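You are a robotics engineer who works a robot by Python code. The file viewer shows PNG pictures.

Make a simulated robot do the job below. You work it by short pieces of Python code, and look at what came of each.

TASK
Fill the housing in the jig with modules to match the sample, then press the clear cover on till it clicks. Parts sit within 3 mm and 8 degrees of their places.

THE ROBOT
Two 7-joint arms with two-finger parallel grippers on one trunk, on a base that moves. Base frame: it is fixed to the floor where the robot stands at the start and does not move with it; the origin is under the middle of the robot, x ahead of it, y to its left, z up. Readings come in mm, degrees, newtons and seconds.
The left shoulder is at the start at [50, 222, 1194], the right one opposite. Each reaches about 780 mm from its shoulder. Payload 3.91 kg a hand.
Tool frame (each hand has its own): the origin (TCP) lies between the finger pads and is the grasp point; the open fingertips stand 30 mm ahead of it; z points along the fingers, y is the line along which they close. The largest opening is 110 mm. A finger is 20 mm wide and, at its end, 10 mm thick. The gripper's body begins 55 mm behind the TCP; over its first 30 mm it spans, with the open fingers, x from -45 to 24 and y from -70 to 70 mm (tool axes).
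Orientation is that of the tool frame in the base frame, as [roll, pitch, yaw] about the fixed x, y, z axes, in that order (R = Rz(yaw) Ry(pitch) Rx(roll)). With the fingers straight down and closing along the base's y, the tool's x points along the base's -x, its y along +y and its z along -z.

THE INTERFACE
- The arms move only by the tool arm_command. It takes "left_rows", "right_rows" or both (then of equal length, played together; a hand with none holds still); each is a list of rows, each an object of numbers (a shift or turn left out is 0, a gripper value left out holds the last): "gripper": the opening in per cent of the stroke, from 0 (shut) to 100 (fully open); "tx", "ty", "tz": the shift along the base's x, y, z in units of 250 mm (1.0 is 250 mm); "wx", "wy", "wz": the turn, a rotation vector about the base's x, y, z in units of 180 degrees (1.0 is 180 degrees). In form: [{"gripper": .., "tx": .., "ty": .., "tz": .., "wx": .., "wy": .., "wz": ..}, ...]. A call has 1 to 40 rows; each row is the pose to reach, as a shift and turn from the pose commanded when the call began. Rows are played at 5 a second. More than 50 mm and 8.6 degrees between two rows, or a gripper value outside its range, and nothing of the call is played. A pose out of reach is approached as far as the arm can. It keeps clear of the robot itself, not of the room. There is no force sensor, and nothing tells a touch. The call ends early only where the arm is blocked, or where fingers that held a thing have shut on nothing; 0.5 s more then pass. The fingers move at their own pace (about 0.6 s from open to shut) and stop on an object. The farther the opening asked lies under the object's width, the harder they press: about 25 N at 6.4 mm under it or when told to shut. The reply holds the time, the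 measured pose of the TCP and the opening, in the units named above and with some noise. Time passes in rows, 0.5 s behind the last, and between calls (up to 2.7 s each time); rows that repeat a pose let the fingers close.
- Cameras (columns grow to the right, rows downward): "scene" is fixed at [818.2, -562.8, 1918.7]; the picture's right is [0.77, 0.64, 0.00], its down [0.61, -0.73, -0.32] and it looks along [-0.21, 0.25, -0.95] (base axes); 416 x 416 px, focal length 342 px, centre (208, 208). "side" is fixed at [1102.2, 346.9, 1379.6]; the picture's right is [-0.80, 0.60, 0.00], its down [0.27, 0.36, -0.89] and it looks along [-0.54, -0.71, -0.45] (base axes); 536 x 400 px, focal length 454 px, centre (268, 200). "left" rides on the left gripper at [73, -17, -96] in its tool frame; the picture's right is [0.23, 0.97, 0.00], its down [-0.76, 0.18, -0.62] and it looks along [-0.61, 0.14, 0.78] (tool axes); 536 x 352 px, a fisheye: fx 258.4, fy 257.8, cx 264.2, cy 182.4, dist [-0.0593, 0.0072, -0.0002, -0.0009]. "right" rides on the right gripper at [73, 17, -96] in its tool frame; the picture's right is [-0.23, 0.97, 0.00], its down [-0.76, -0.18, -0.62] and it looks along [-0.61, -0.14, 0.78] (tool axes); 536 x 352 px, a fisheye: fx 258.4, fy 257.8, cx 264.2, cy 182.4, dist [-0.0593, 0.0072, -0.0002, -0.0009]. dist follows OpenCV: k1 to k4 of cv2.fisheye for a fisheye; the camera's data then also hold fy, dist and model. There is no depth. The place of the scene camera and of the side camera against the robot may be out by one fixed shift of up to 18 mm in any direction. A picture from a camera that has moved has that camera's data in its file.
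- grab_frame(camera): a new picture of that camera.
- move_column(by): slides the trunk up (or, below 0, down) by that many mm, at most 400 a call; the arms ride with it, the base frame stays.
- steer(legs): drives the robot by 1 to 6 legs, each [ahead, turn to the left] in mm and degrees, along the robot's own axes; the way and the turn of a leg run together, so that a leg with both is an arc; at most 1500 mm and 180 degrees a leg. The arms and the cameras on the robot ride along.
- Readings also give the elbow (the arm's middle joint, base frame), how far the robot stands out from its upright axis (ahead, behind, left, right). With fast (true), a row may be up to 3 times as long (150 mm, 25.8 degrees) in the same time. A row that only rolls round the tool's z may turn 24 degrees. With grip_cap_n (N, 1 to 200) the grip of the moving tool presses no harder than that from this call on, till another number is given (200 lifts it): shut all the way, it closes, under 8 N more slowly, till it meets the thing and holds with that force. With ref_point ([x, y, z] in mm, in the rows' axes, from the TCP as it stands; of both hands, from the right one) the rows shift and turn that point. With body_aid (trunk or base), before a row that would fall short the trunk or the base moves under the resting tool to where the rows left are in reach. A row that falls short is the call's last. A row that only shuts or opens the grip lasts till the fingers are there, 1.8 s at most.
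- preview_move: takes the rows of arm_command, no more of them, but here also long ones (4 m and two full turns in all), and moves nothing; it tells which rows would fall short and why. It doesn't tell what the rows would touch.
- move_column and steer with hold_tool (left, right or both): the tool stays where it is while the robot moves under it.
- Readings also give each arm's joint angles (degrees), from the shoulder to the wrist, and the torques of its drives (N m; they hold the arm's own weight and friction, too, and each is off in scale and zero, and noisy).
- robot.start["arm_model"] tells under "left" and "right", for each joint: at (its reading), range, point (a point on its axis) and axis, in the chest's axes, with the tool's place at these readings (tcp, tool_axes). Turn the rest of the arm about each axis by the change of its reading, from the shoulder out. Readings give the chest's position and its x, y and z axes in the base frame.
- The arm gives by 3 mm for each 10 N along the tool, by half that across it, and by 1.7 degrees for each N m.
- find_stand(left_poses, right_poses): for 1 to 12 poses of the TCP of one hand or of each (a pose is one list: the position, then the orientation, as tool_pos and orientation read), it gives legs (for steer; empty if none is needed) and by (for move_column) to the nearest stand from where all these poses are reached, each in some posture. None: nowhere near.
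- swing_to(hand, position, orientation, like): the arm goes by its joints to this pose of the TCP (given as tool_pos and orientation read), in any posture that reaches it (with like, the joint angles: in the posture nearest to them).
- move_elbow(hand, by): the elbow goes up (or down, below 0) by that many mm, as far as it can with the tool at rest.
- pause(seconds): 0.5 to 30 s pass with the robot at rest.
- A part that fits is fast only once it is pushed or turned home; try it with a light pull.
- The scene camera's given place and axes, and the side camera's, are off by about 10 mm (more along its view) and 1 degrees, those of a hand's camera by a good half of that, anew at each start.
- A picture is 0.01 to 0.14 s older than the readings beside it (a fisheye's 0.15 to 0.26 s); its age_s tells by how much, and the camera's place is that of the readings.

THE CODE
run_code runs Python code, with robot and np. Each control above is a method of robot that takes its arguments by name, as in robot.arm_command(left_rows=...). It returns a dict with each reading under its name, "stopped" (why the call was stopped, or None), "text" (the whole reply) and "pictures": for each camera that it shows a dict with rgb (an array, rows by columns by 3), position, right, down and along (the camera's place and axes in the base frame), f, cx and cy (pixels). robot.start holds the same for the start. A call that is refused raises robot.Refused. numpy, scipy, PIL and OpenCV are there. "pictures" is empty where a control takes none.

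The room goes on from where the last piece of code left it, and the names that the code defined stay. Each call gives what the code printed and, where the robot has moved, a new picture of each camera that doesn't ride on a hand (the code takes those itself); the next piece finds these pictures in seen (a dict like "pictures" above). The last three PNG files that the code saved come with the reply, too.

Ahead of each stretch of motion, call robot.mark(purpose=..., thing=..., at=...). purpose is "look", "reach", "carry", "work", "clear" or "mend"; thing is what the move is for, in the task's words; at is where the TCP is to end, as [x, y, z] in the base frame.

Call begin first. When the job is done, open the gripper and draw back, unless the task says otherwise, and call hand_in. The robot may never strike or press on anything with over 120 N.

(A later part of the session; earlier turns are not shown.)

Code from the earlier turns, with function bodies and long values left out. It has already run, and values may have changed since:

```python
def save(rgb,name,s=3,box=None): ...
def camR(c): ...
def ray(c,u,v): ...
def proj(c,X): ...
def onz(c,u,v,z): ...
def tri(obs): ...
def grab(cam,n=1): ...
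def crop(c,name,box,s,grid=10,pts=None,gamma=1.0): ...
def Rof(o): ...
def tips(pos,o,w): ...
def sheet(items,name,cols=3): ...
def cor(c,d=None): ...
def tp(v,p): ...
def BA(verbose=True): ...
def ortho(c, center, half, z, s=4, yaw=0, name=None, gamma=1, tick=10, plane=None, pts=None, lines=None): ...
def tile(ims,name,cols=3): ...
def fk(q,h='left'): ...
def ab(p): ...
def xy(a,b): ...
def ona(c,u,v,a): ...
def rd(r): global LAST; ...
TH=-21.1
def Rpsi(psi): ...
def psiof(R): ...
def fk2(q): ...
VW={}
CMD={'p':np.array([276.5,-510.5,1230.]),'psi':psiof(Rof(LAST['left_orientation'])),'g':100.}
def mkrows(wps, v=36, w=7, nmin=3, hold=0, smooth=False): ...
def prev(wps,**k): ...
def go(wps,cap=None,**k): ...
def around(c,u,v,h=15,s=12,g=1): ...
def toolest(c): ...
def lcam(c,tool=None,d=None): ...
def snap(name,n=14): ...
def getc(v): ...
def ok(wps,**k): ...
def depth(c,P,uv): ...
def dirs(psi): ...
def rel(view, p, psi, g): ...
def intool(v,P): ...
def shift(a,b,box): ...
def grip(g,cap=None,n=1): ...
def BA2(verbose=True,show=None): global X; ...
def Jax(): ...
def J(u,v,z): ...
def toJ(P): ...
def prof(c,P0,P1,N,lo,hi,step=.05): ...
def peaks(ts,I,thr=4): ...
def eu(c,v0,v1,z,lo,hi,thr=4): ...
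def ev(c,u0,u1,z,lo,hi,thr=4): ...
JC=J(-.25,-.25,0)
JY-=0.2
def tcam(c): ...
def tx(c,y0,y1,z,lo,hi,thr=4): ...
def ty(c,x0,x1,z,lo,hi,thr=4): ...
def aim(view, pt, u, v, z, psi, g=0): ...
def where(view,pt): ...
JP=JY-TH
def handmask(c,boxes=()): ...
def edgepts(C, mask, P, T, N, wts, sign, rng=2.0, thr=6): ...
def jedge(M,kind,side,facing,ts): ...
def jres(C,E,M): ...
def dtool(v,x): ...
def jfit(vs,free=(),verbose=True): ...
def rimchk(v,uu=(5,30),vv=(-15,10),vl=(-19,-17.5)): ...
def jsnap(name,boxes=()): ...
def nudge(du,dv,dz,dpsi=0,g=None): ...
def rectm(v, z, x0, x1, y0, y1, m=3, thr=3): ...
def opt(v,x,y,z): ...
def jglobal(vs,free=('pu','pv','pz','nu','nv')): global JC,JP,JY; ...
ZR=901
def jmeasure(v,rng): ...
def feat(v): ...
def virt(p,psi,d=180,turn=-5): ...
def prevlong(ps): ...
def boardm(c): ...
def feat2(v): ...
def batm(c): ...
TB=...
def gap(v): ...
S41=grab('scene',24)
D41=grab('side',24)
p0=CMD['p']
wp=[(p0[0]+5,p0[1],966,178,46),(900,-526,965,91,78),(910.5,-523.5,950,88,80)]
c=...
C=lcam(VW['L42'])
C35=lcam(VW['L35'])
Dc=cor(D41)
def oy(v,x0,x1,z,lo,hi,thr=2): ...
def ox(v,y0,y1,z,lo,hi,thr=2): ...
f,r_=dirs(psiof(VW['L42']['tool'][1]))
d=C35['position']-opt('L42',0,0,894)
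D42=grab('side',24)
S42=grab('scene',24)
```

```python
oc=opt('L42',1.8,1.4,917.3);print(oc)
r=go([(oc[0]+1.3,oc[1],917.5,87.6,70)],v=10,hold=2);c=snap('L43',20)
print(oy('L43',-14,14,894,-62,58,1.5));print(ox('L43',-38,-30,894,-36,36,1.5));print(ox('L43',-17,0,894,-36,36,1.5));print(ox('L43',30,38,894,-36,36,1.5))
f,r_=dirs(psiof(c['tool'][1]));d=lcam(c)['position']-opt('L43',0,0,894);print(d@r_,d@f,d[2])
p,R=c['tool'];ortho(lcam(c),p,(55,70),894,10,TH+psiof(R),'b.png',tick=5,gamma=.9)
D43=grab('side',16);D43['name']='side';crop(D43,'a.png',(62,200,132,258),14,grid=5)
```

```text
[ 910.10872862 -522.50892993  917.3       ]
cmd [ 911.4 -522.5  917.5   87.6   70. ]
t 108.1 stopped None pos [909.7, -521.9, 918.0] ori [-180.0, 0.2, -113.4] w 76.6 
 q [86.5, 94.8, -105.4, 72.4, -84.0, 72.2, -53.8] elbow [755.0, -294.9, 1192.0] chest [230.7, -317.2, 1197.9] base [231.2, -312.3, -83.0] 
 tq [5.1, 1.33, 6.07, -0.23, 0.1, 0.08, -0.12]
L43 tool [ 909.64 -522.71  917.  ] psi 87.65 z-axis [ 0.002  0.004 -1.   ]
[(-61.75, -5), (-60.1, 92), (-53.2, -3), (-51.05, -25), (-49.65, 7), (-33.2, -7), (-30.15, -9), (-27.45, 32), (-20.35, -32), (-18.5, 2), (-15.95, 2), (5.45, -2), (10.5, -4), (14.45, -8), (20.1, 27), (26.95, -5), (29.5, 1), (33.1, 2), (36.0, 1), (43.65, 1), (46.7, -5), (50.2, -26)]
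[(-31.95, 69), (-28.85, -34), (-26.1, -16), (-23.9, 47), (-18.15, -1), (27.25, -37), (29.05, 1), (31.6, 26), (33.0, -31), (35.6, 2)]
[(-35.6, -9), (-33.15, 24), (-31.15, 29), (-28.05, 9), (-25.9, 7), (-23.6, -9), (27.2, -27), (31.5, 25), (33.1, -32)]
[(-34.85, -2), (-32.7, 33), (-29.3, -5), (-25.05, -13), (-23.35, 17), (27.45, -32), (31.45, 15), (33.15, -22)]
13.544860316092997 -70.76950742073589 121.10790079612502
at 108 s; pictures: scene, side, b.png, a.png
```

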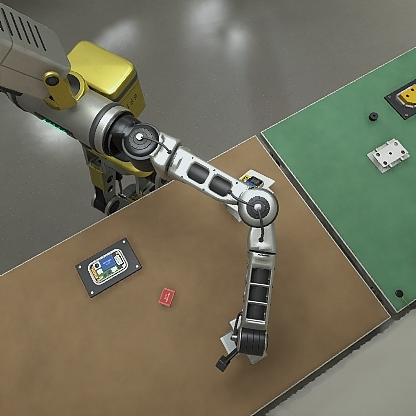

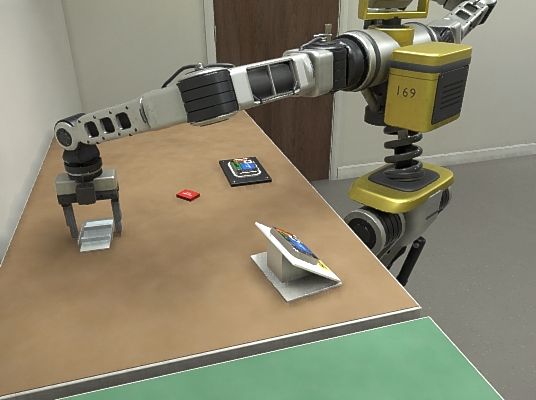

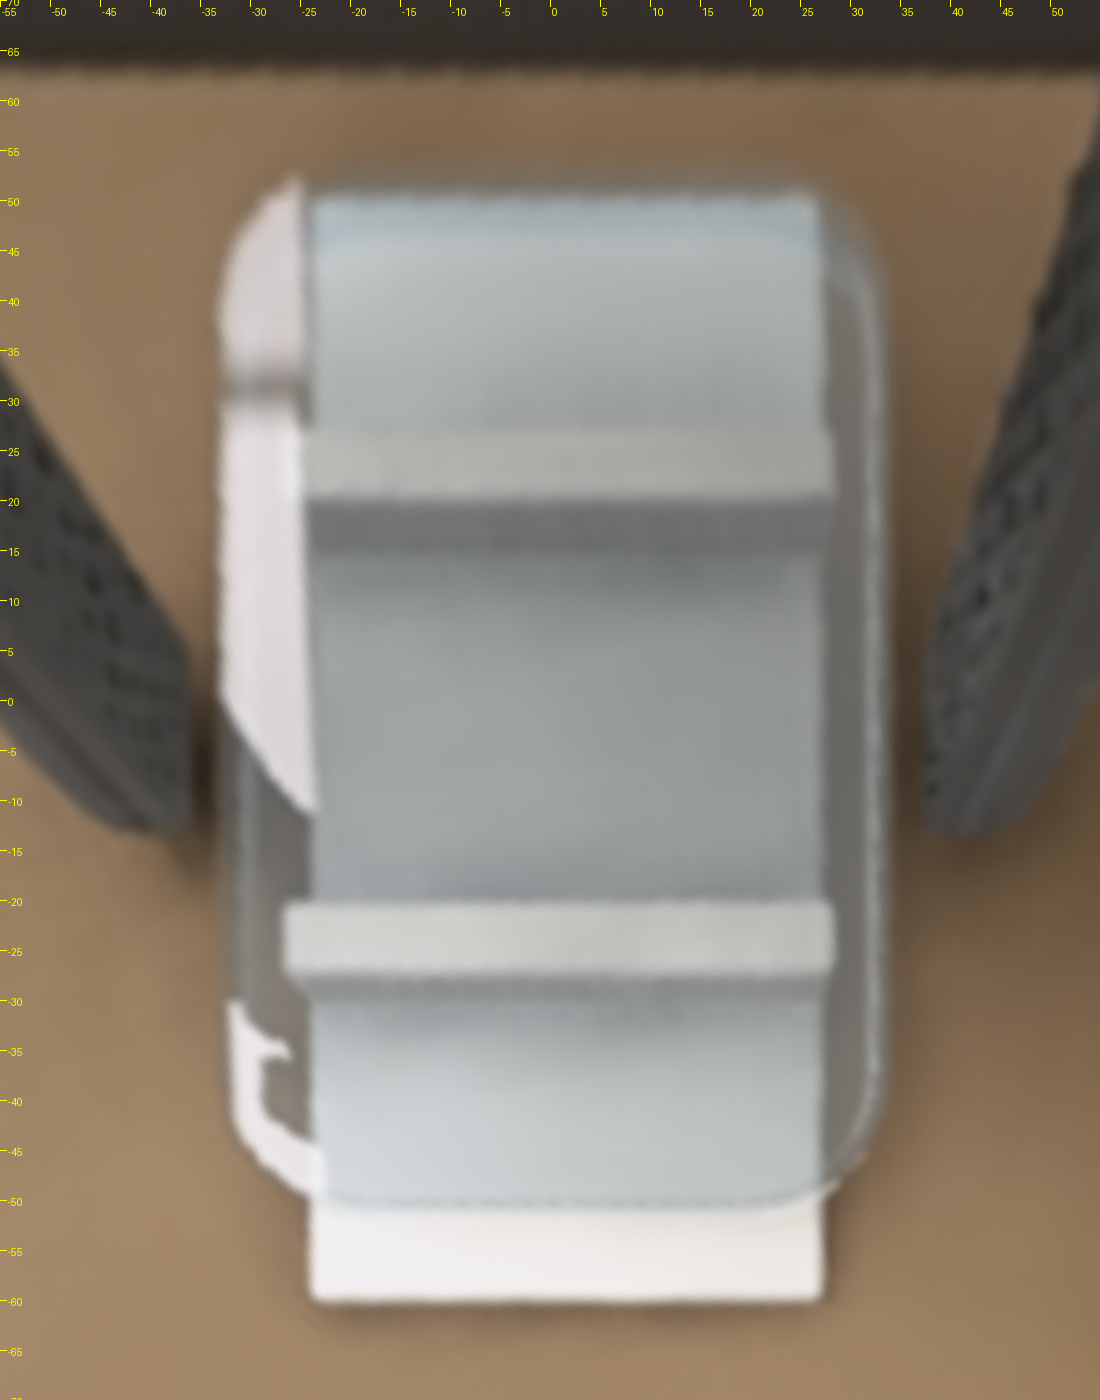

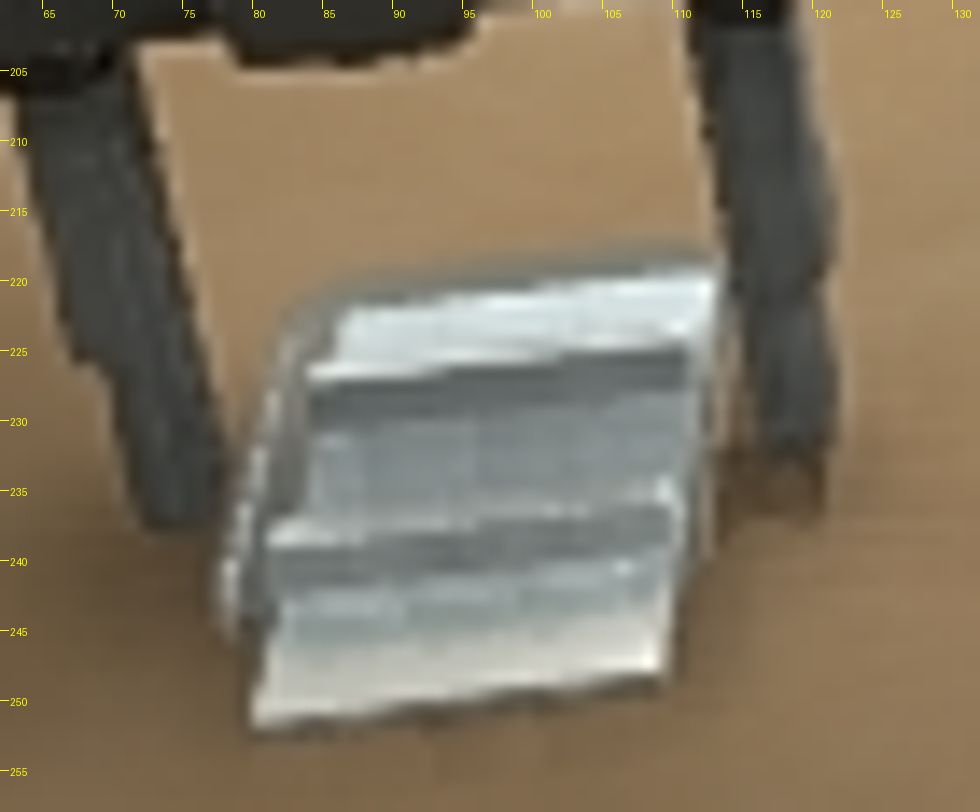

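```python
r=grip(0,20);c=snap('L44',20);ZC=23.0
def covm(c):
    print(' near',tx(c,-16,0,ZC,45,55,1.5),tx(c,0,16,ZC,45,55,1.5),'\n far',tx(c,-16,0,ZC,-58,-44,1.5),tx(c,0,16,ZC,-58,-44,1.5))
    for a,b in((18,36),(-36,-18)):print(' sides',a,ty(c,a,b,ZC,-37,-29,1.5),ty(c,a,b,ZC,29,37,1.5))
covm(c)
p0=CMD['p'];t=J(-.35+1.5,.45,0)+[.8,0,0]
wp=[(p0[0],p0[1],932,87.6,0),(p0[0]-30,p0[1]-6,955,88,0),(t[0]+14,t[1]+2,955,90+JP,0),(t[0],t[1],936,90+JP,0)]
if 63<r['left_width']<69.5 and ok(wp,v=32):
    robot.mark(purpose='carry',thing='clear cover',at=[476,-612,927])
    r=go(wp,v=32,hold=3);KB=[((-56,53),(-35,35),(22,30))];c=jsnap('L45',KB);covm(c);feat('L45')
    ortho(lcam(c),JC,(65,45),ZR,12,JY,'a.png',gamma=.8,tick=5);save(np.clip(c['rgb'],0,255),'b.png',3)
```

```text
t 109.0 stopped None pos [909.7, -521.9, 918.0] ori [-180.0, 0.2, -113.4] w 66.7 
 q [86.5, 94.8, -105.4, 72.4, -84.0, 72.2, -53.8] elbow [755.0, -294.9, 1192.0] chest [230.7, -317.2, 1197.9] base [231.2, -312.3, -83.0] 
 tq [4.81, 1.03, 5.92, -0.44, 0.18, -0.02, -0.13]
L44 tool [ 909.64 -522.68  917.03] psi 87.65 z-axis [ 0.0021  0.004  -1.    ]
 near [(49.7, -7), (51.2, 25), (53.25, 4)] [(49.7, -7), (51.15, 23), (53.35, 2)] 
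 far [(-49.7, 26), (-46.45, 5)] [(-49.75, 26), (-46.4, 6)]
 sides 18 [(-36.25, -1), (-35.2, -2), (-32.3, 30), (-30.85, -26), (-29.1, 2)] [(29.65, 9), (32.2, -30)]
 sides -36 [(-36.5, -1), (-32.55, 23), (-30.75, -16), (-29.1, 1)] [(29.95, 3), (33.45, -46), (35.45, 2)]
17 rows: every row is in reach
cmd [ 476.8 -613.4  936.    90.2    0. ]
t 113.1 stopped None pos [475.4, -611.9, 935.0] ori [-179.9, 0.0, -110.8] w 66.7 
 q [87.7, 59.2, -104.2, 130.0, -101.5, 78.5, 44.3] elbow [722.3, -477.2, 1185.1] chest [230.7, -317.2, 1197.9] base [231.2, -312.3, -83.0] 
 tq [9.42, 0.68, 5.52, 1.55, 0.14, 0.03, -0.13]
L45 tool [ 475.79 -611.75  935.36] psi 90.26 z-axis [ 0.0013 -0.0002 -1.    ]
L45 corr [-0.44 -0.53 -0.37  0.05 -0.02 -0.06] tool in jig [  0.34  -0.56 934.99] psi-jig 90.03
    [('p0a', 12, 0.5, 0.04), ('p2a', 23, 0.0, 0.14), ('p3a', 25, -0.0, 0.11), ('n0f', 13, -0.3, 0.06)]
   actual-cmd [-1.45  1.12 -1.01]
 near [(47.0, -29), (48.45, 65), (50.45, -39), (51.45, 4), (52.45, -73), (53.8, 97)] [(47.05, -25), (48.35, 76), (50.5, -64), (52.4, -68), (53.7, 102)] 
 far [(-57.7, -7), (-53.05, 35), (-47.7, 2), (-45.45, -3)] [(-57.7, -7), (-53.1, 11), (-50.0, 7), (-45.5, -5)]
 sides 18 [(-36.45, -2), (-35.65, -2), (-33.95, 62), (-30.95, -16), (-29.7, 6)] [(29.35, -14), (30.5, 8), (31.75, -5), (33.7, -65), (35.55, 1)]
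 sides -36 [(-36.65, 2), (-33.9, 41), (-31.0, -10), (-29.6, 3)] [(29.25, -13), (30.3, 2), (31.7, -19), (33.95, -16)]
L45 grille n 16 v 0.6 u -35.75 | stripes [-14.75, -13.05, -10.2, -8.45, -5.55, -3.75, -0.9, 0.9, 3.7, 5.55, 8.45, 10.15, 13.1, 14.7]
   near [(-32.7, 20), (-30.7, -26), (-27.35, -19)] far [(28.95, 27), (32.25, 18)] left [(-49.35, 21), (-46.65, -35)] right [(45.3, -24), (46.85, 39), (48.75, -19), (49.9, 16), (51.15, -74)]
at 113 s; pictures: scene, side, a.png, b.png
```

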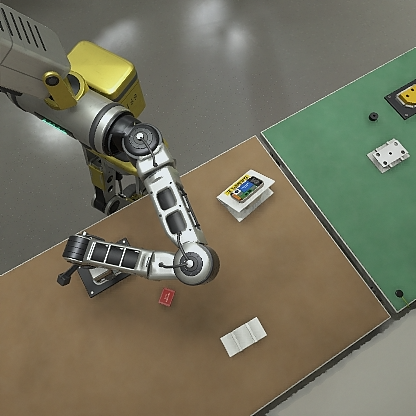

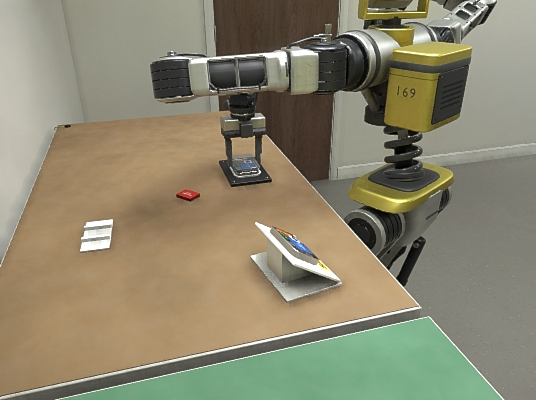

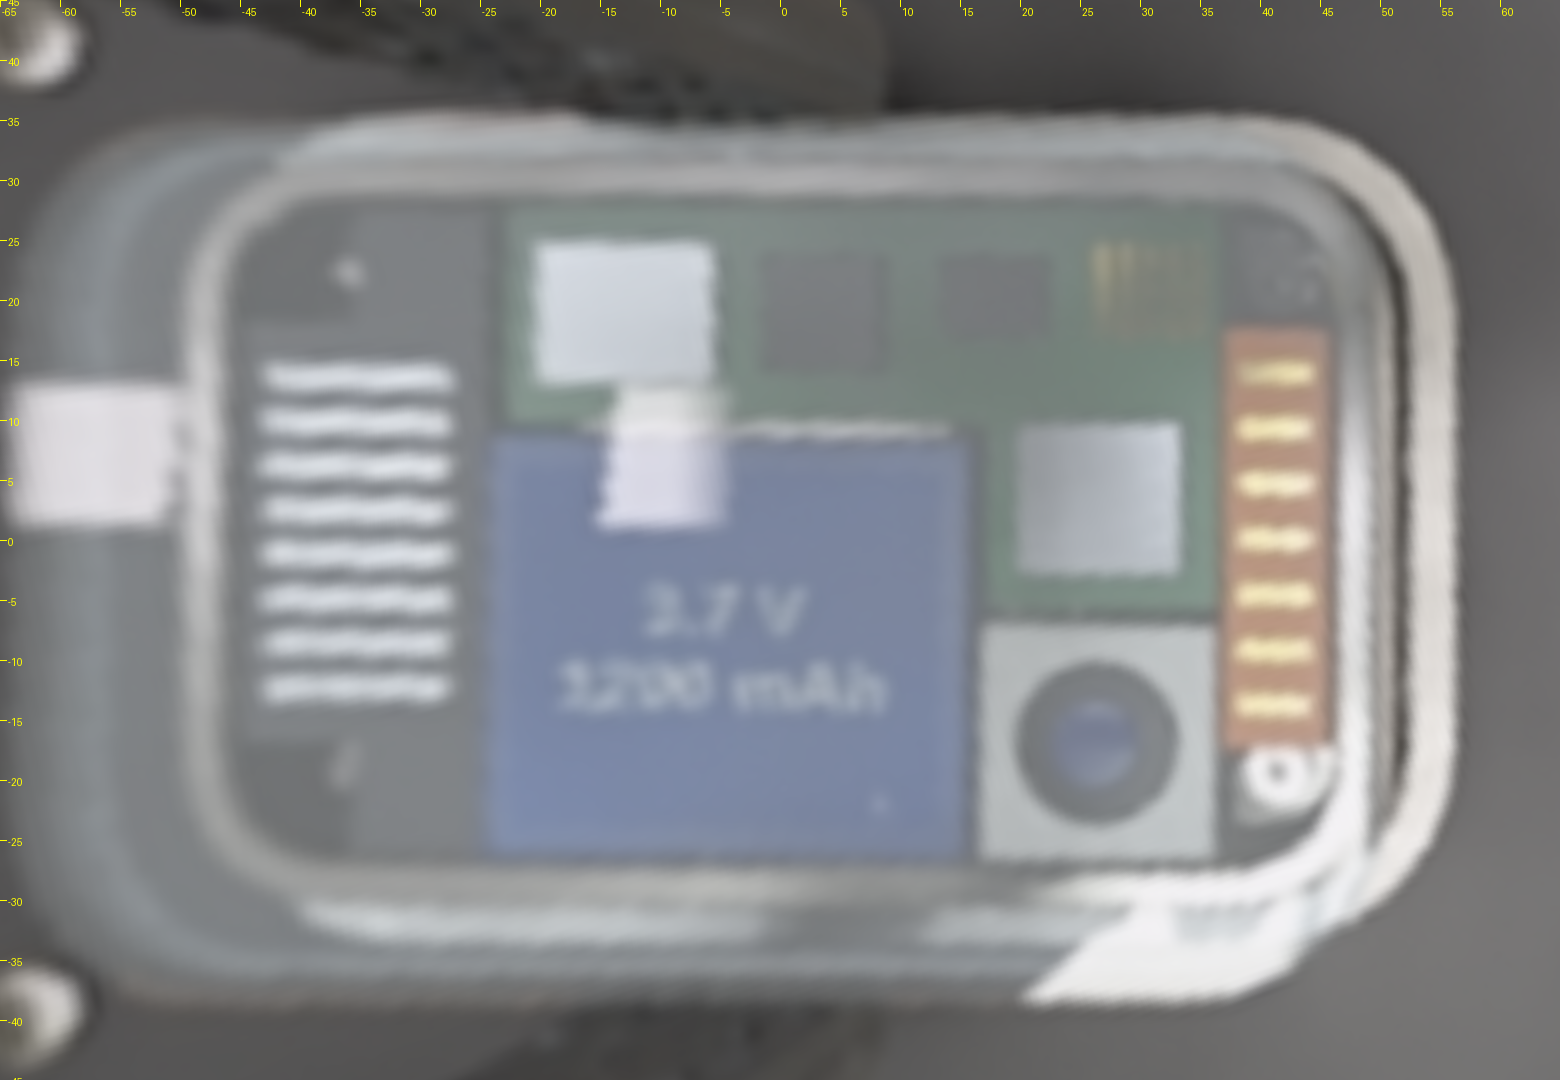

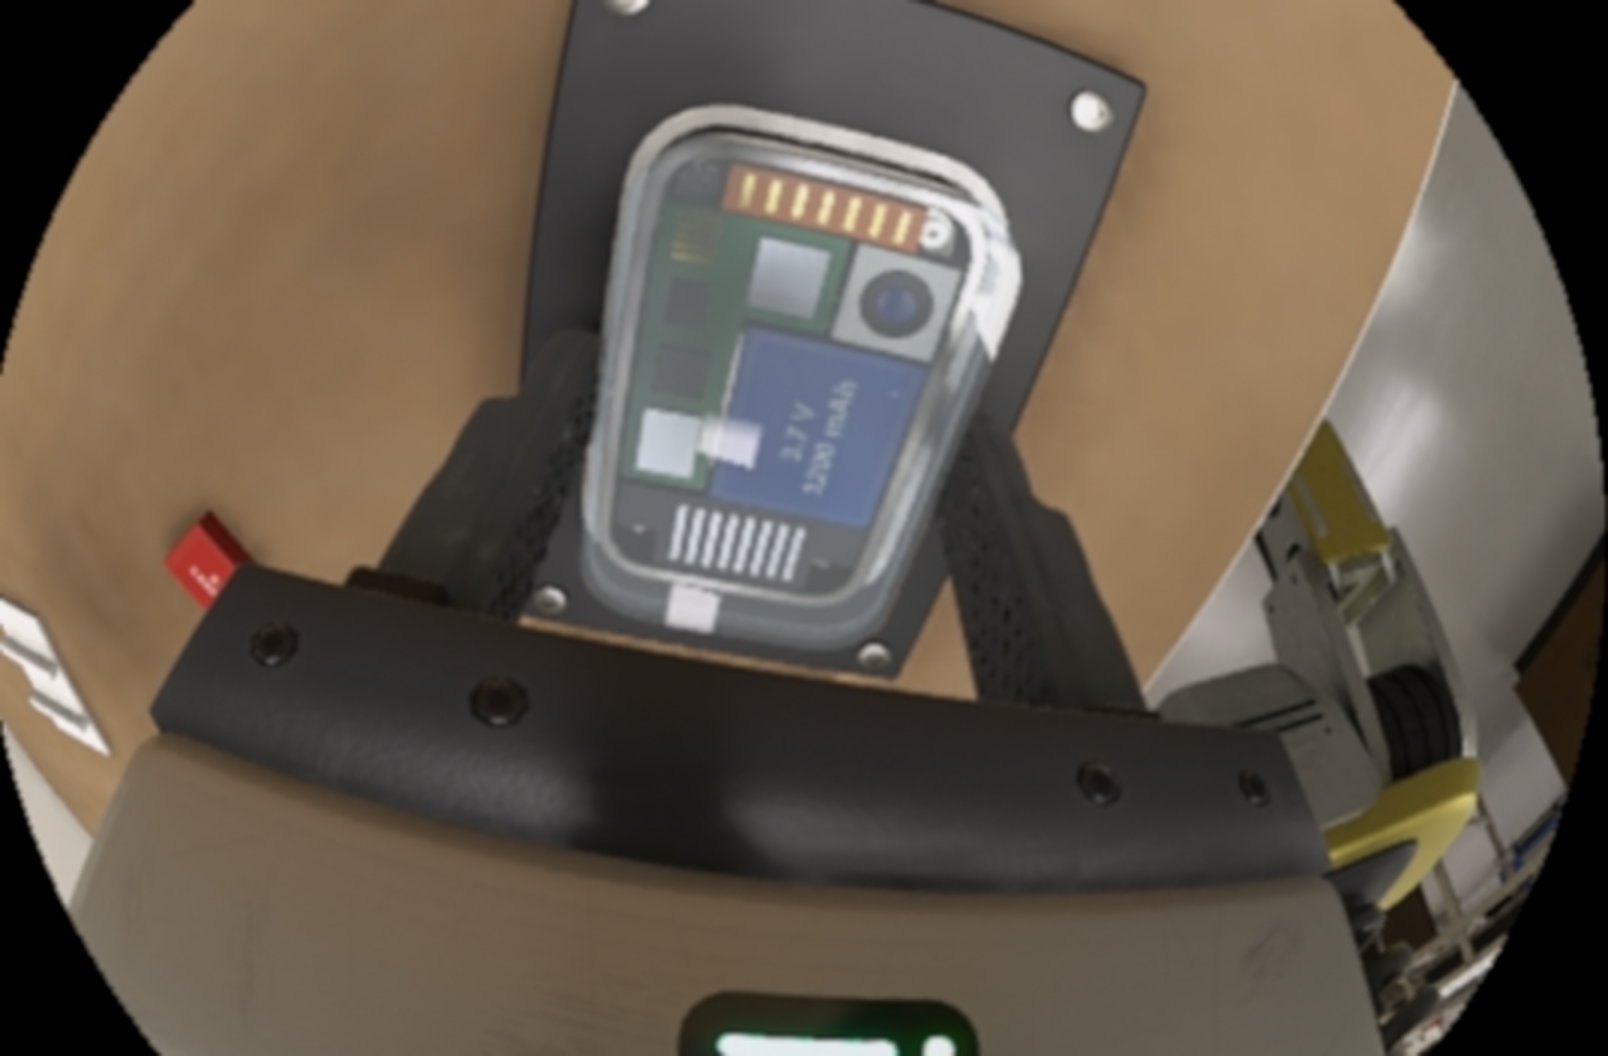

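```python
cv_c=(-1.55,0,29)
def cchk(v):
    C=lcam(VW[v]);print('cover centre',where(v,cv_c),'psi',round(psiof(VW[v]['tool'][1])-JP,2))
    s=[p[0] for p in ev(C,-41,-31,900.3,-15.5,16,15)];g=[p[0] for p in eu(C,-13,13,900.3,-44.8,-26,12)];o=[p[0] for p in ev(C,39.5,43.5,900.3,-16.2,16.2,8)]
    print(' grille',np.mean(g).round(2),np.mean(s).round(2),len(s),'stripes v',np.mean(o).round(2),len(o),'cam u',[p[0] for p in eu(C,-10,-8.3,899.5,14,37.5,10)])
    print(' near',ev(C,-34,-15,ZR,-33,-25,8),ev(C,10,22,ZR,-33,-25,8),'\n far',ev(C,-34,-15,ZR,26,34,8),ev(C,15,34,ZR,26,34,8),'\n left',eu(C,-16,-2,ZR,-53,-45,8),'right',eu(C,-14,10,ZR,44,58,8))
cchk('L45')
r=go([nudge(1.0,1.1,-3.4)],v=1.5,nmin=2,hold=2);c=jsnap('L46',KB);cchk('L46')
```

```text
cover centre [ -1.25  -0.52 905.99] psi 90.03
 grille -35.9 0.57 16 stripes v -0.01 14 cam u [14.65, 16.2, 35.7, 37.15]
 near [(-32.75, 17), (-30.8, -22), (-27.45, -20)] [(-30.85, -17), (-26.4, 18)] 
 far [(28.9, 25), (32.25, 16)] [(28.8, 22), (32.05, 15), (33.65, -11)] 
 left [(-49.6, 23), (-46.7, -26)] right [(45.2, -29), (46.7, 75), (49.05, -52), (51.15, -65), (52.55, 92), (56.2, -93)]
cmd [ 477.5 -614.7  932.6   90.2    0. ]
t 114.6 stopped None pos [476.3, -614.6, 932.5] ori [-179.9, 0.0, -110.8] w 66.7 
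 q [87.4, 59.1, -104.3, 129.3, -101.7, 78.2, 43.7] elbow [722.2, -475.1, 1185.6] chest [230.7, -317.3, 1197.9] base [231.2, -312.3, -83.0] 
 tq [9.55, 0.62, 5.58, 1.36, 0.16, 0.06, -0.1]
L46 tool [ 476.64 -615.19  933.05] psi 90.24 z-axis [ 0.0014 -0.0002 -1.    ]
L46 corr [ 0.05  0.47 -0.41  0.06 -0.02 -0.11] tool in jig [  2.14   1.56 932.64] psi-jig 89.95
    [('p0a', 14, 0.4, 0.07), ('p2a', 22, -0.11, 0.16), ('p3a', 23, -0.1, 0.13), ('n0f', 13, -0.4, 0.06)]
   actual-cmd [-0.79  0.    0.04]
cover centre [  0.55   1.6  903.64] psi 89.95
 grille -35.88 0.64 16 stripes v -0.01 14 cam u [14.65, 16.25, 35.7, 37.15]
 near [(-32.7, 24), (-30.55, -21), (-27.4, -18), (-25.7, 8)] [(-32.8, 12), (-31.3, -12), (-27.8, -9), (-26.3, 14)] 
 far [(29.0, 28), (30.95, -8), (32.45, 9)] [(28.7, 17), (32.15, 8)] 
 left [(-49.65, 18), (-46.8, -22)] right [(45.2, -28), (46.7, 65), (49.3, -62), (52.25, 59), (56.3, -87)]
at 115 s; pictures: scene, side
```

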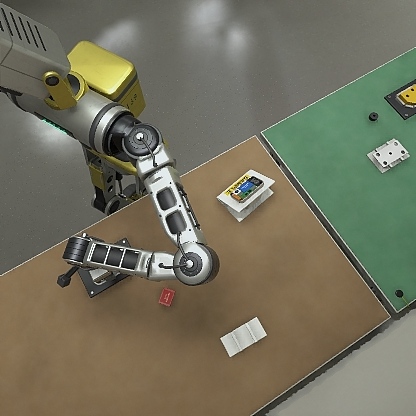

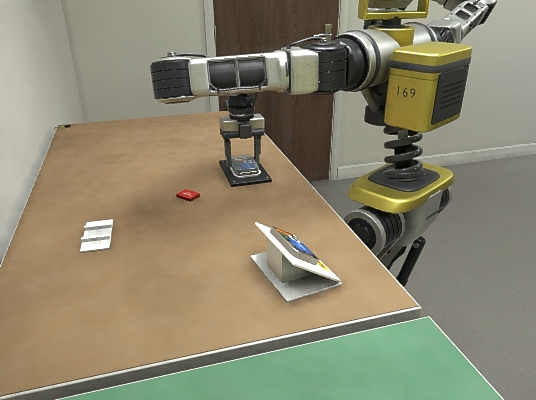

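```python
r=go([nudge(-.5,-.6,-.8),nudge(-.5,-.6,-3.6)],v=1,nmin=2,hold=2);c=jsnap('L47',KB);cchk('L47');covm(c)
ortho(lcam(c),JC,(65,45),ZR,12,JY,'a.png',gamma=.8,tick=5)
```

```text
cmd [ 477.1 -614.   929.    90.2    0. ]
t 116.3 stopped None pos [475.0, -614.0, 928.7] ori [-179.9, 0.0, -110.9] w 66.7 
 q [86.9, 58.9, -104.5, 129.3, -102.3, 77.9, 44.1] elbow [721.1, -479.7, 1183.8] chest [230.7, -317.2, 1197.9] base [231.2, -312.3, -83.0] 
 tq [9.13, 0.8, 5.41, 1.44, 0.17, 0.06, -0.1]
L47 tool [ 475.32 -613.88  929.21] psi 90.25 z-axis [ 0.0012  0.0001 -1.    ]
L47 corr [ 0.37  0.09  0.08  0.06 -0.02 -0.14] tool in jig [  1.62   0.3  929.28] psi-jig 89.92
    [('p0a', 13, 0.4, 0.05), ('p2a', 23, -0.0, 0.13), ('p3a', 23, -0.1, 0.14), ('n0f', 13, -0.39, 0.06)]
   actual-cmd [-1.4   0.26  0.28]
cover centre [  0.03   0.33 900.29] psi 89.92
 grille -28.05 0.64 16 stripes v -0.03 14 cam u [14.6, 16.3, 35.75, 37.15]
 near [(-32.65, 26), (-30.5, -22), (-27.35, -17)] [(-32.8, 13), (-31.1, -14), (-26.2, 16)] 
 far [(29.0, 27), (32.45, 12)] [(28.75, 18), (32.0, 12), (33.7, -11)] 
 left [(-49.75, 15), (-46.7, -23)] right [(45.25, -27), (46.7, 64), (49.35, -62), (52.3, 61), (56.35, -92)]
 near [(45.15, -11), (46.2, 52), (48.75, -48), (51.5, 58), (53.75, 3), (54.8, -30)] [(45.1, -9), (46.15, 73), (48.65, -74), (51.55, 66), (53.75, 2), (54.8, -32)] 
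 far [(-53.0, 33), (-46.0, 15), (-44.2, -6)] [(-53.05, 11), (-50.05, 7), (-46.2, 16), (-44.2, -8)]
 sides 18 [(-35.75, -2), (-34.05, 59), (-30.9, -13), (-29.55, 3)] [(29.6, 8), (31.75, -16), (33.7, -64)]
 sides -36 [(-36.7, 1), (-33.95, 47), (-31.15, -15), (-29.75, 5)] [(29.3, 15), (31.6, -38), (33.9, -16)]
at 116 s; pictures: scene, side, a.png
```

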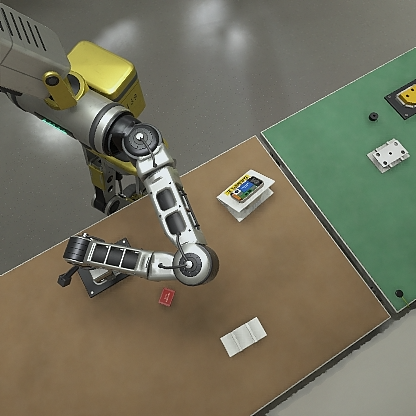

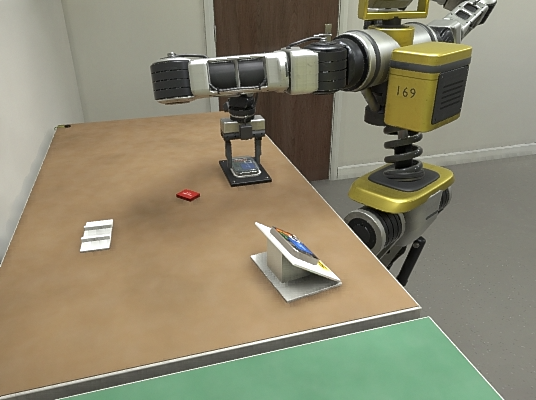

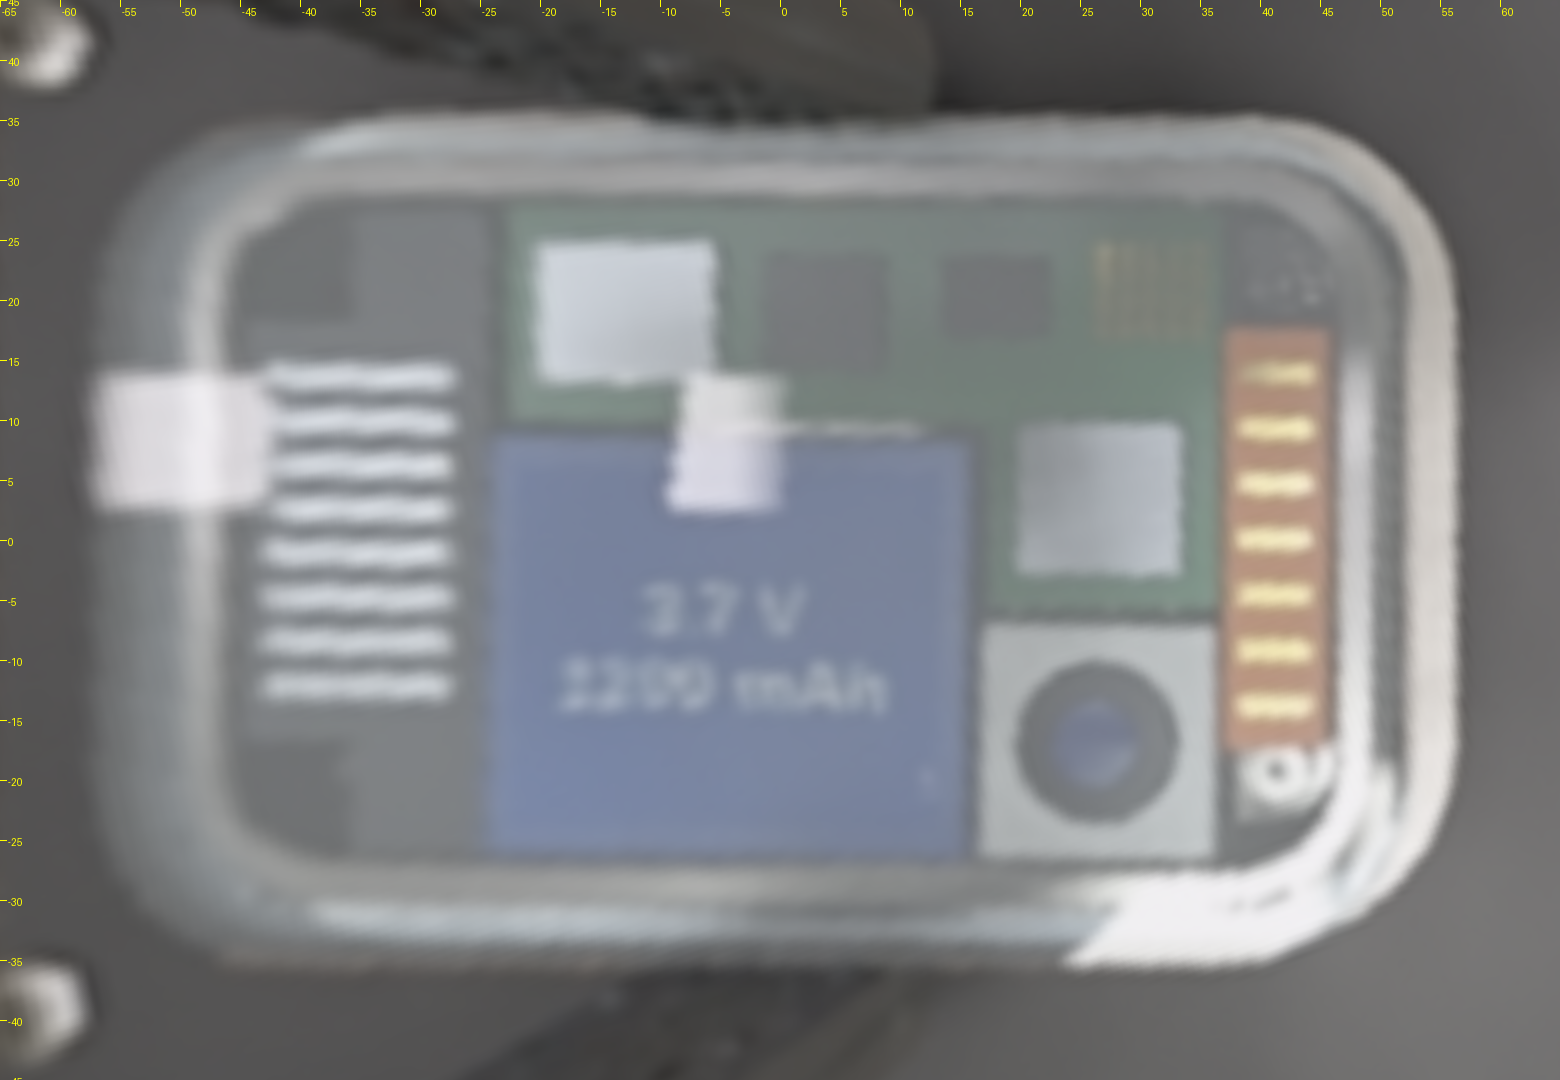

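```python
def force(r,r0):
    q=np.array(r['left_joint angles']);P=lambda q:(lambda p,R:p+R@[0,0,26])(*fk2(q))
    Jm=np.array([(P(q+np.eye(7)[i]*.01)-P(q))/np.radians(.01) for i in range(7)])/1000
    dt=np.array(r['left_joint torques'])-r0['left_joint torques'];w=1/np.array([.5,.6,.25,.25,.05,.07,.05])
    F=np.array(r['chest axes']).T@np.linalg.lstsq(Jm*w[:,None],dt*w,rcond=None)[0];return np.array([F@Jax()[0],F@Jax()[1],F[2]]).round(1)
R_free=VW['L46']['rd']
robot.mark(purpose='work',thing='clear cover',at=[476,-614,925])
r=go([nudge(0,.2,-5.5)],v=1.5,nmin=2,hold=2);c=jsnap('L48',KB);cchk('L48');covm(c);print('force',force(r,R_free))
```

```text
cmd [ 477.3 -614.1  923.5   90.2    0. ]
t 118.0 stopped None pos [476.0, -614.0, 929.6] ori [180.0, 0.2, -110.8] w 66.7 
 q [86.8, 59.0, -104.4, 129.1, -102.3, 77.9, 43.8] elbow [724.4, -478.8, 1183.0] chest [231.2, -315.1, 1199.0] base [231.2, -312.4, -83.0] 
 tq [5.76, -0.11, 2.69, 1.29, 0.23, -0.5, -0.09]
L48 tool [ 476.31 -613.88  929.73] psi 90.28 z-axis [ 0.0009  0.001  -1.    ]
L48 corr [ 0.28 -0.1  -0.67  0.05 -0.02 -0.16] tool in jig [  1.48   1.21 929.06] psi-jig 89.94
    [('p0a', 13, 0.41, 0.06), ('p2a', 23, 0.0, 0.13), ('p3a', 23, -0.11, 0.11), ('n0f', 13, -0.37, 0.07)]
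   actual-cmd [-0.69  0.14  5.56]
cover centre [ -0.13   1.22 900.06] psi 89.94
 grille -35.28 0.63 16 stripes v -0.11 14 cam u [14.7, 16.4, 35.8, 37.15]
 near [(-32.7, 25), (-30.65, -18), (-27.35, -17), (-25.65, 8)] [(-32.65, 18), (-30.65, -9), (-26.3, 16)] 
 far [(28.95, 27), (32.45, 10)] [(28.7, 16), (32.2, 13)] 
 left [(-49.65, 13), (-46.6, -21)] right [(45.35, -29), (46.8, 71), (49.4, -66), (52.25, 56), (56.35, -95)]
 near [(45.25, -18), (46.4, 56), (48.95, -50), (51.55, 52), (53.85, 3), (54.85, -19)] [(45.2, -20), (46.35, 79), (48.85, -77), (51.6, 61), (53.8, 1), (54.85, -22)] 
 far [(-53.25, 38), (-45.9, 14), (-44.15, -5)] [(-53.25, 11), (-50.25, 7), (-46.1, 15), (-44.2, -7)]
 sides 18 [(-36.5, -1), (-35.3, -2), (-33.45, 62), (-30.25, -14)] [(29.65, -2), (30.95, 5), (33.55, -69)]
 sides -36 [(-36.65, 1), (-33.5, 49), (-30.25, -13), (-29.05, 1)] [(29.9, 19), (32.6, -39)]
force [  1.6  -2.1 -13.6]
at 118 s; pictures: scene, side
```

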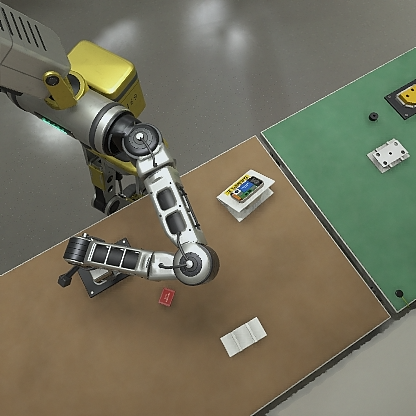

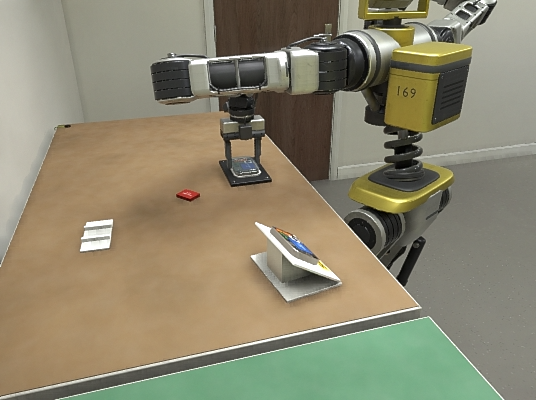

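```python
r=go([nudge(0,-.2,-5)],v=1.5,nmin=2,hold=2,cap=30);c=jsnap('L49',KB);cchk('L49');covm(c);print('force',force(r,R_free))
ortho(lcam(c),JC,(65,45),ZR,12,JY,'a.png',gamma=.8,tick=5)
```

```text
cmd [ 477.1 -614.   918.5   90.2    0. ]
t 119.7 stopped None pos [475.9, -613.4, 924.9] ori [-179.9, -0.4, -110.9] w 66.6 
 q [86.0, 59.1, -104.7, 129.2, -103.6, 77.1, 44.0] elbow [724.0, -476.0, 1180.9] chest [230.8, -314.8, 1199.1] base [231.2, -312.4, -83.0] 
 tq [4.16, -0.04, 1.49, -0.3, 0.01, -0.19, -0.15]
L49 tool [ 476.17 -612.93  925.12] psi 90.21 z-axis [-0.0015 -0.0068 -1.    ]
L49 corr [-0.13 -0.51 -0.52  0.07 -0.02 -0.15] tool in jig [  1.17   0.5  924.6 ] psi-jig 89.88
    [('p0a', 13, 0.4, 0.07), ('p2a', 21, 0.0, 0.14), ('p3a', 23, -0.0, 0.14), ('n0f', 13, -0.3, 0.05)]
   actual-cmd [-1.05  0.6   6.1 ]
cover centre [ -0.21   0.53 895.59] psi 89.88
 grille -34.47 0.56 16 stripes v 0.1 14 cam u [17.25, 36.6]
 near [(-32.7, 34), (-30.8, -20), (-27.5, -17)] [(-32.7, 16), (-30.45, -11), (-26.05, 15)] 
 far [(28.85, 26), (32.2, 14)] [(28.8, 19), (31.8, 9), (33.35, -14)] 
 left [(-52.55, 10), (-48.95, 21), (-45.75, -23)] right [(46.2, -31), (47.6, 80), (50.2, -73), (52.7, 64), (56.3, -95)]
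 near [(45.25, -21), (46.45, 59), (49.05, -51), (51.55, 59), (53.55, 2), (54.75, -55)] [(45.25, -25), (46.45, 87), (49.1, -82), (51.55, 67), (53.55, 3), (54.75, -58)] 
 far [(-54.05, 39), (-49.8, 19), (-46.7, -20), (-44.3, 3)] [(-53.95, 11), (-49.95, 23), (-46.7, -25), (-44.35, 6)]
 sides 18 [(-36.35, -2), (-34.7, 60), (-32.7, 14), (-31.25, -14), (-29.9, 2)] [(29.2, 4), (30.3, -3), (31.55, 7), (33.7, -82), (35.55, 1)]
 sides -36 [(-34.9, 56), (-31.55, -14), (-30.1, 6), (-29.1, -3)] [(29.15, 1), (31.25, 21), (33.75, -57)]
force [  1.6  -0.2 -19.4]
at 120 s; pictures: scene, side, a.png
```

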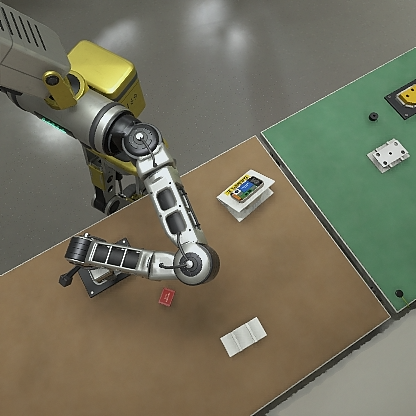

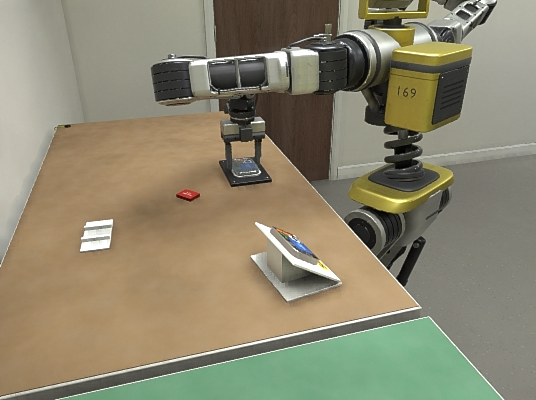

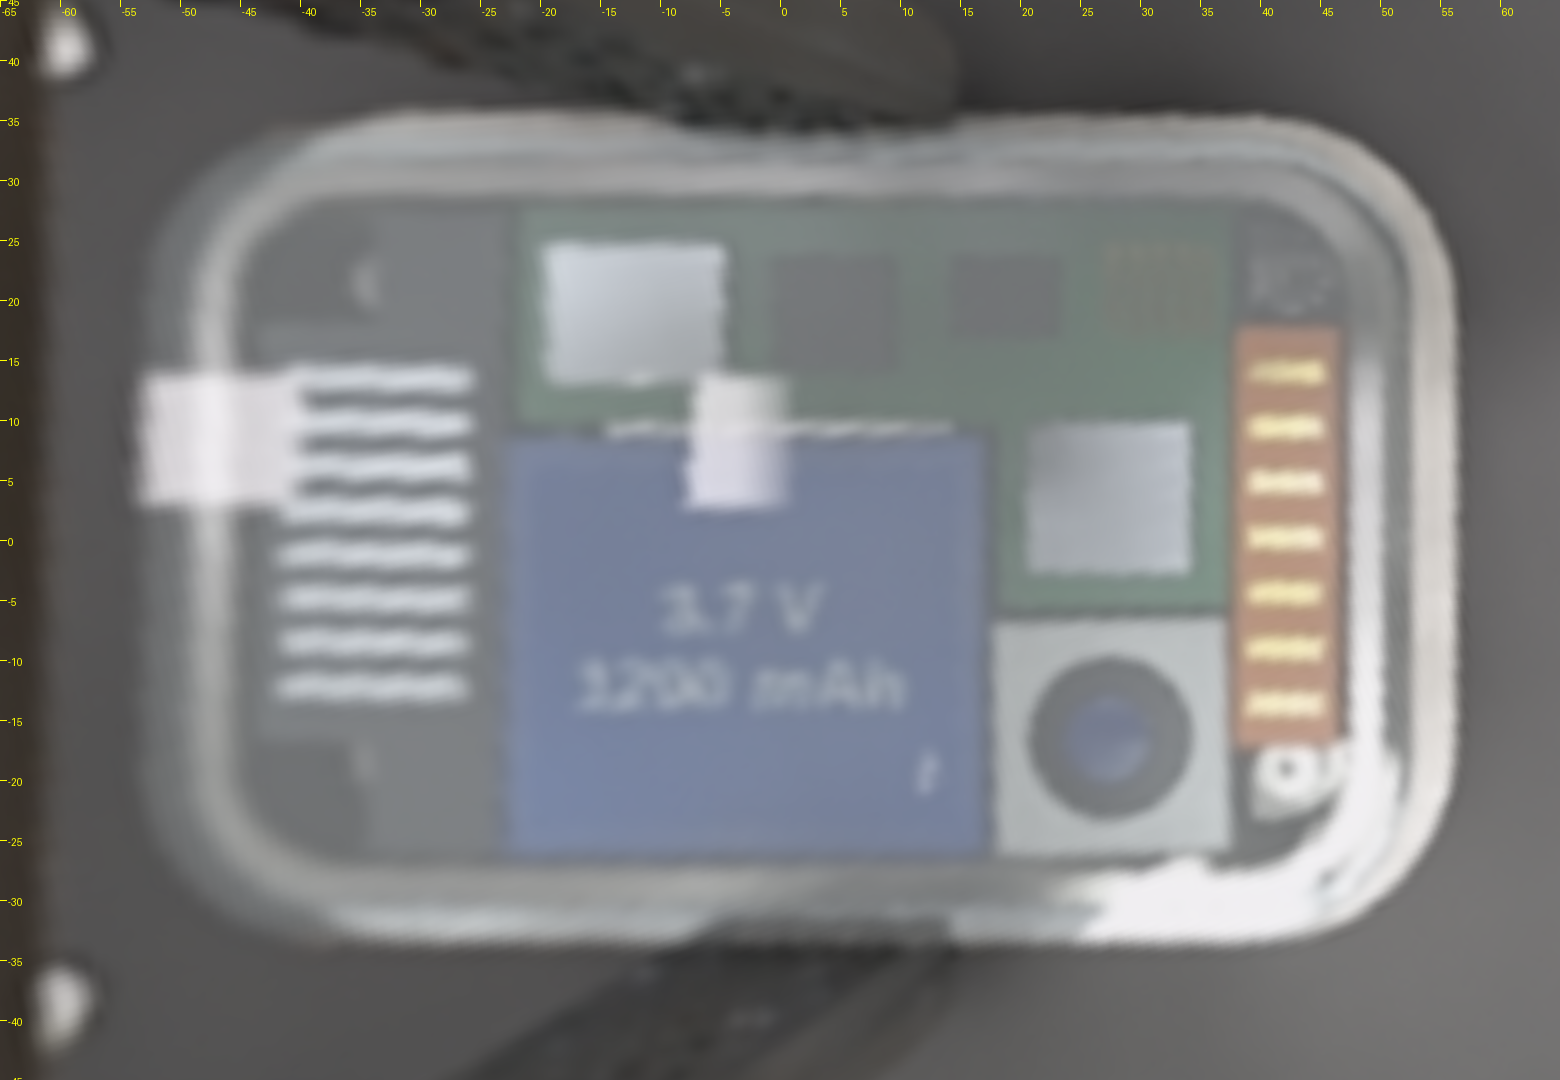

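```python
r=go([nudge(0,0,8.3)],v=2.5,nmin=2,hold=2);c=jsnap('L50',KB);cchk('L50');covm(c);print('force',force(r,R_free))
for v in('L47','L49','L50'):
    cc=VW[v];print(v,'in hand: rim left',tx(cc,2,14,24,-56,-42,8),'rim right',tx(cc,-10,10,24,44,51,20),'stripes',[p[0] for p in ty(cc,39,43,24,-17,17,15)])
ortho(lcam(c),JC,(65,45),ZR,12,JY,'a.png',gamma=.8,tick=5)
```

```text
cmd [ 477.1 -614.   926.8   90.2    0. ]
t 121.4 stopped None pos [476.6, -613.3, 926.1] ori [179.9, 0.1, -110.9] w 66.6 
 q [86.1, 58.9, -104.5, 128.9, -102.7, 77.6, 43.7] elbow [722.7, -477.4, 1181.6] chest [231.3, -315.5, 1199.0] base [231.2, -312.3, -83.0] 
 tq [9.83, 0.57, 6.07, 0.42, -0.35, 0.14, -0.1]
L50 tool [ 476.41 -613.15  926.27] psi 90.17 z-axis [-0.0007  0.0041 -1.    ]
L50 corr [-0.1  -0.5  -0.89  0.06 -0.02 -0.18] tool in jig [  1.27   0.82 925.38] psi-jig 89.81
    [('p0a', 13, 0.5, 0.06), ('p2a', 21, -0.11, 0.15), ('p3a', 23, -0.1, 0.13), ('n0f', 13, -0.39, 0.05)]
   actual-cmd [-0.78  0.4  -1.42]
cover centre [ -0.42   0.76 896.39] psi 89.81
 grille -27.65 0.71 16 stripes v 0.24 14 cam u [16.75, 36.3, 37.35]
 near [(-32.7, 31), (-30.95, -18), (-27.65, -18)] [(-32.7, 15), (-30.5, -9), (-26.1, 16)] 
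 far [(29.2, 25), (32.55, 11)] [(29.0, 17), (32.05, 10), (33.6, -13)] 
 left [(-50.45, 24), (-47.2, -25)] right [(45.95, -31), (47.35, 81), (50.0, -75), (52.6, 58), (56.35, -95)]
 near [(45.25, -21), (46.45, 62), (49.05, -53), (51.6, 52), (53.7, 3), (54.8, -35)] [(45.25, -25), (46.45, 87), (49.1, -82), (51.65, 61), (53.75, 2), (54.8, -34)] 
 far [(-54.05, 39), (-49.8, 19), (-46.7, -20), (-44.3, -4)] [(-53.95, 11), (-49.95, 26), (-46.75, -28), (-44.35, 6)]
 sides 18 [(-36.1, -2), (-34.45, 56), (-31.2, -13), (-29.8, 1)] [(29.2, 3), (30.2, -2), (31.5, 8), (33.7, -82)]
 sides -36 [(-34.4, 50), (-31.45, -11), (-30.05, 5), (-29.1, -2)] [(29.15, 1), (31.2, 19), (33.65, -54)]
force [ 1.5  2.  -0.2]
L47 in hand: rim left [(-54.15, 11), (-47.1, 16), (-44.2, -24)] rim right [(44.6, -27), (45.95, 63), (48.5, -61), (50.8, 23)] stripes [-14.35, -12.85, -10.0, -8.35, -5.55, -3.9, -1.1, 0.55, 3.4, 5.05, 7.85, 9.55, 12.3, 14.05, 16.5]
L49 in hand: rim left [(-54.95, 11), (-50.9, 23), (-47.7, -25), (-43.4, 21)] rim right [(44.85, -30), (46.25, 76), (48.9, -68)] stripes [-14.35, -12.75, -9.85, -8.1, -5.2, -3.5, -0.6, 1.15, 4.0, 5.75, 8.65, 10.4, 13.25, 15.05]
L50 in hand: rim left [(-54.95, 11), (-50.9, 26), (-47.7, -27), (-43.4, 22)] rim right [(44.85, -30), (46.25, 78), (48.9, -71)] stripes [-14.35, -12.75, -9.8, -8.1, -5.15, -3.5, -0.55, 1.15, 4.1, 5.75, 8.65, 10.4, 13.25, 15.05]
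at 121 s; pictures: scene, side, a.png
```

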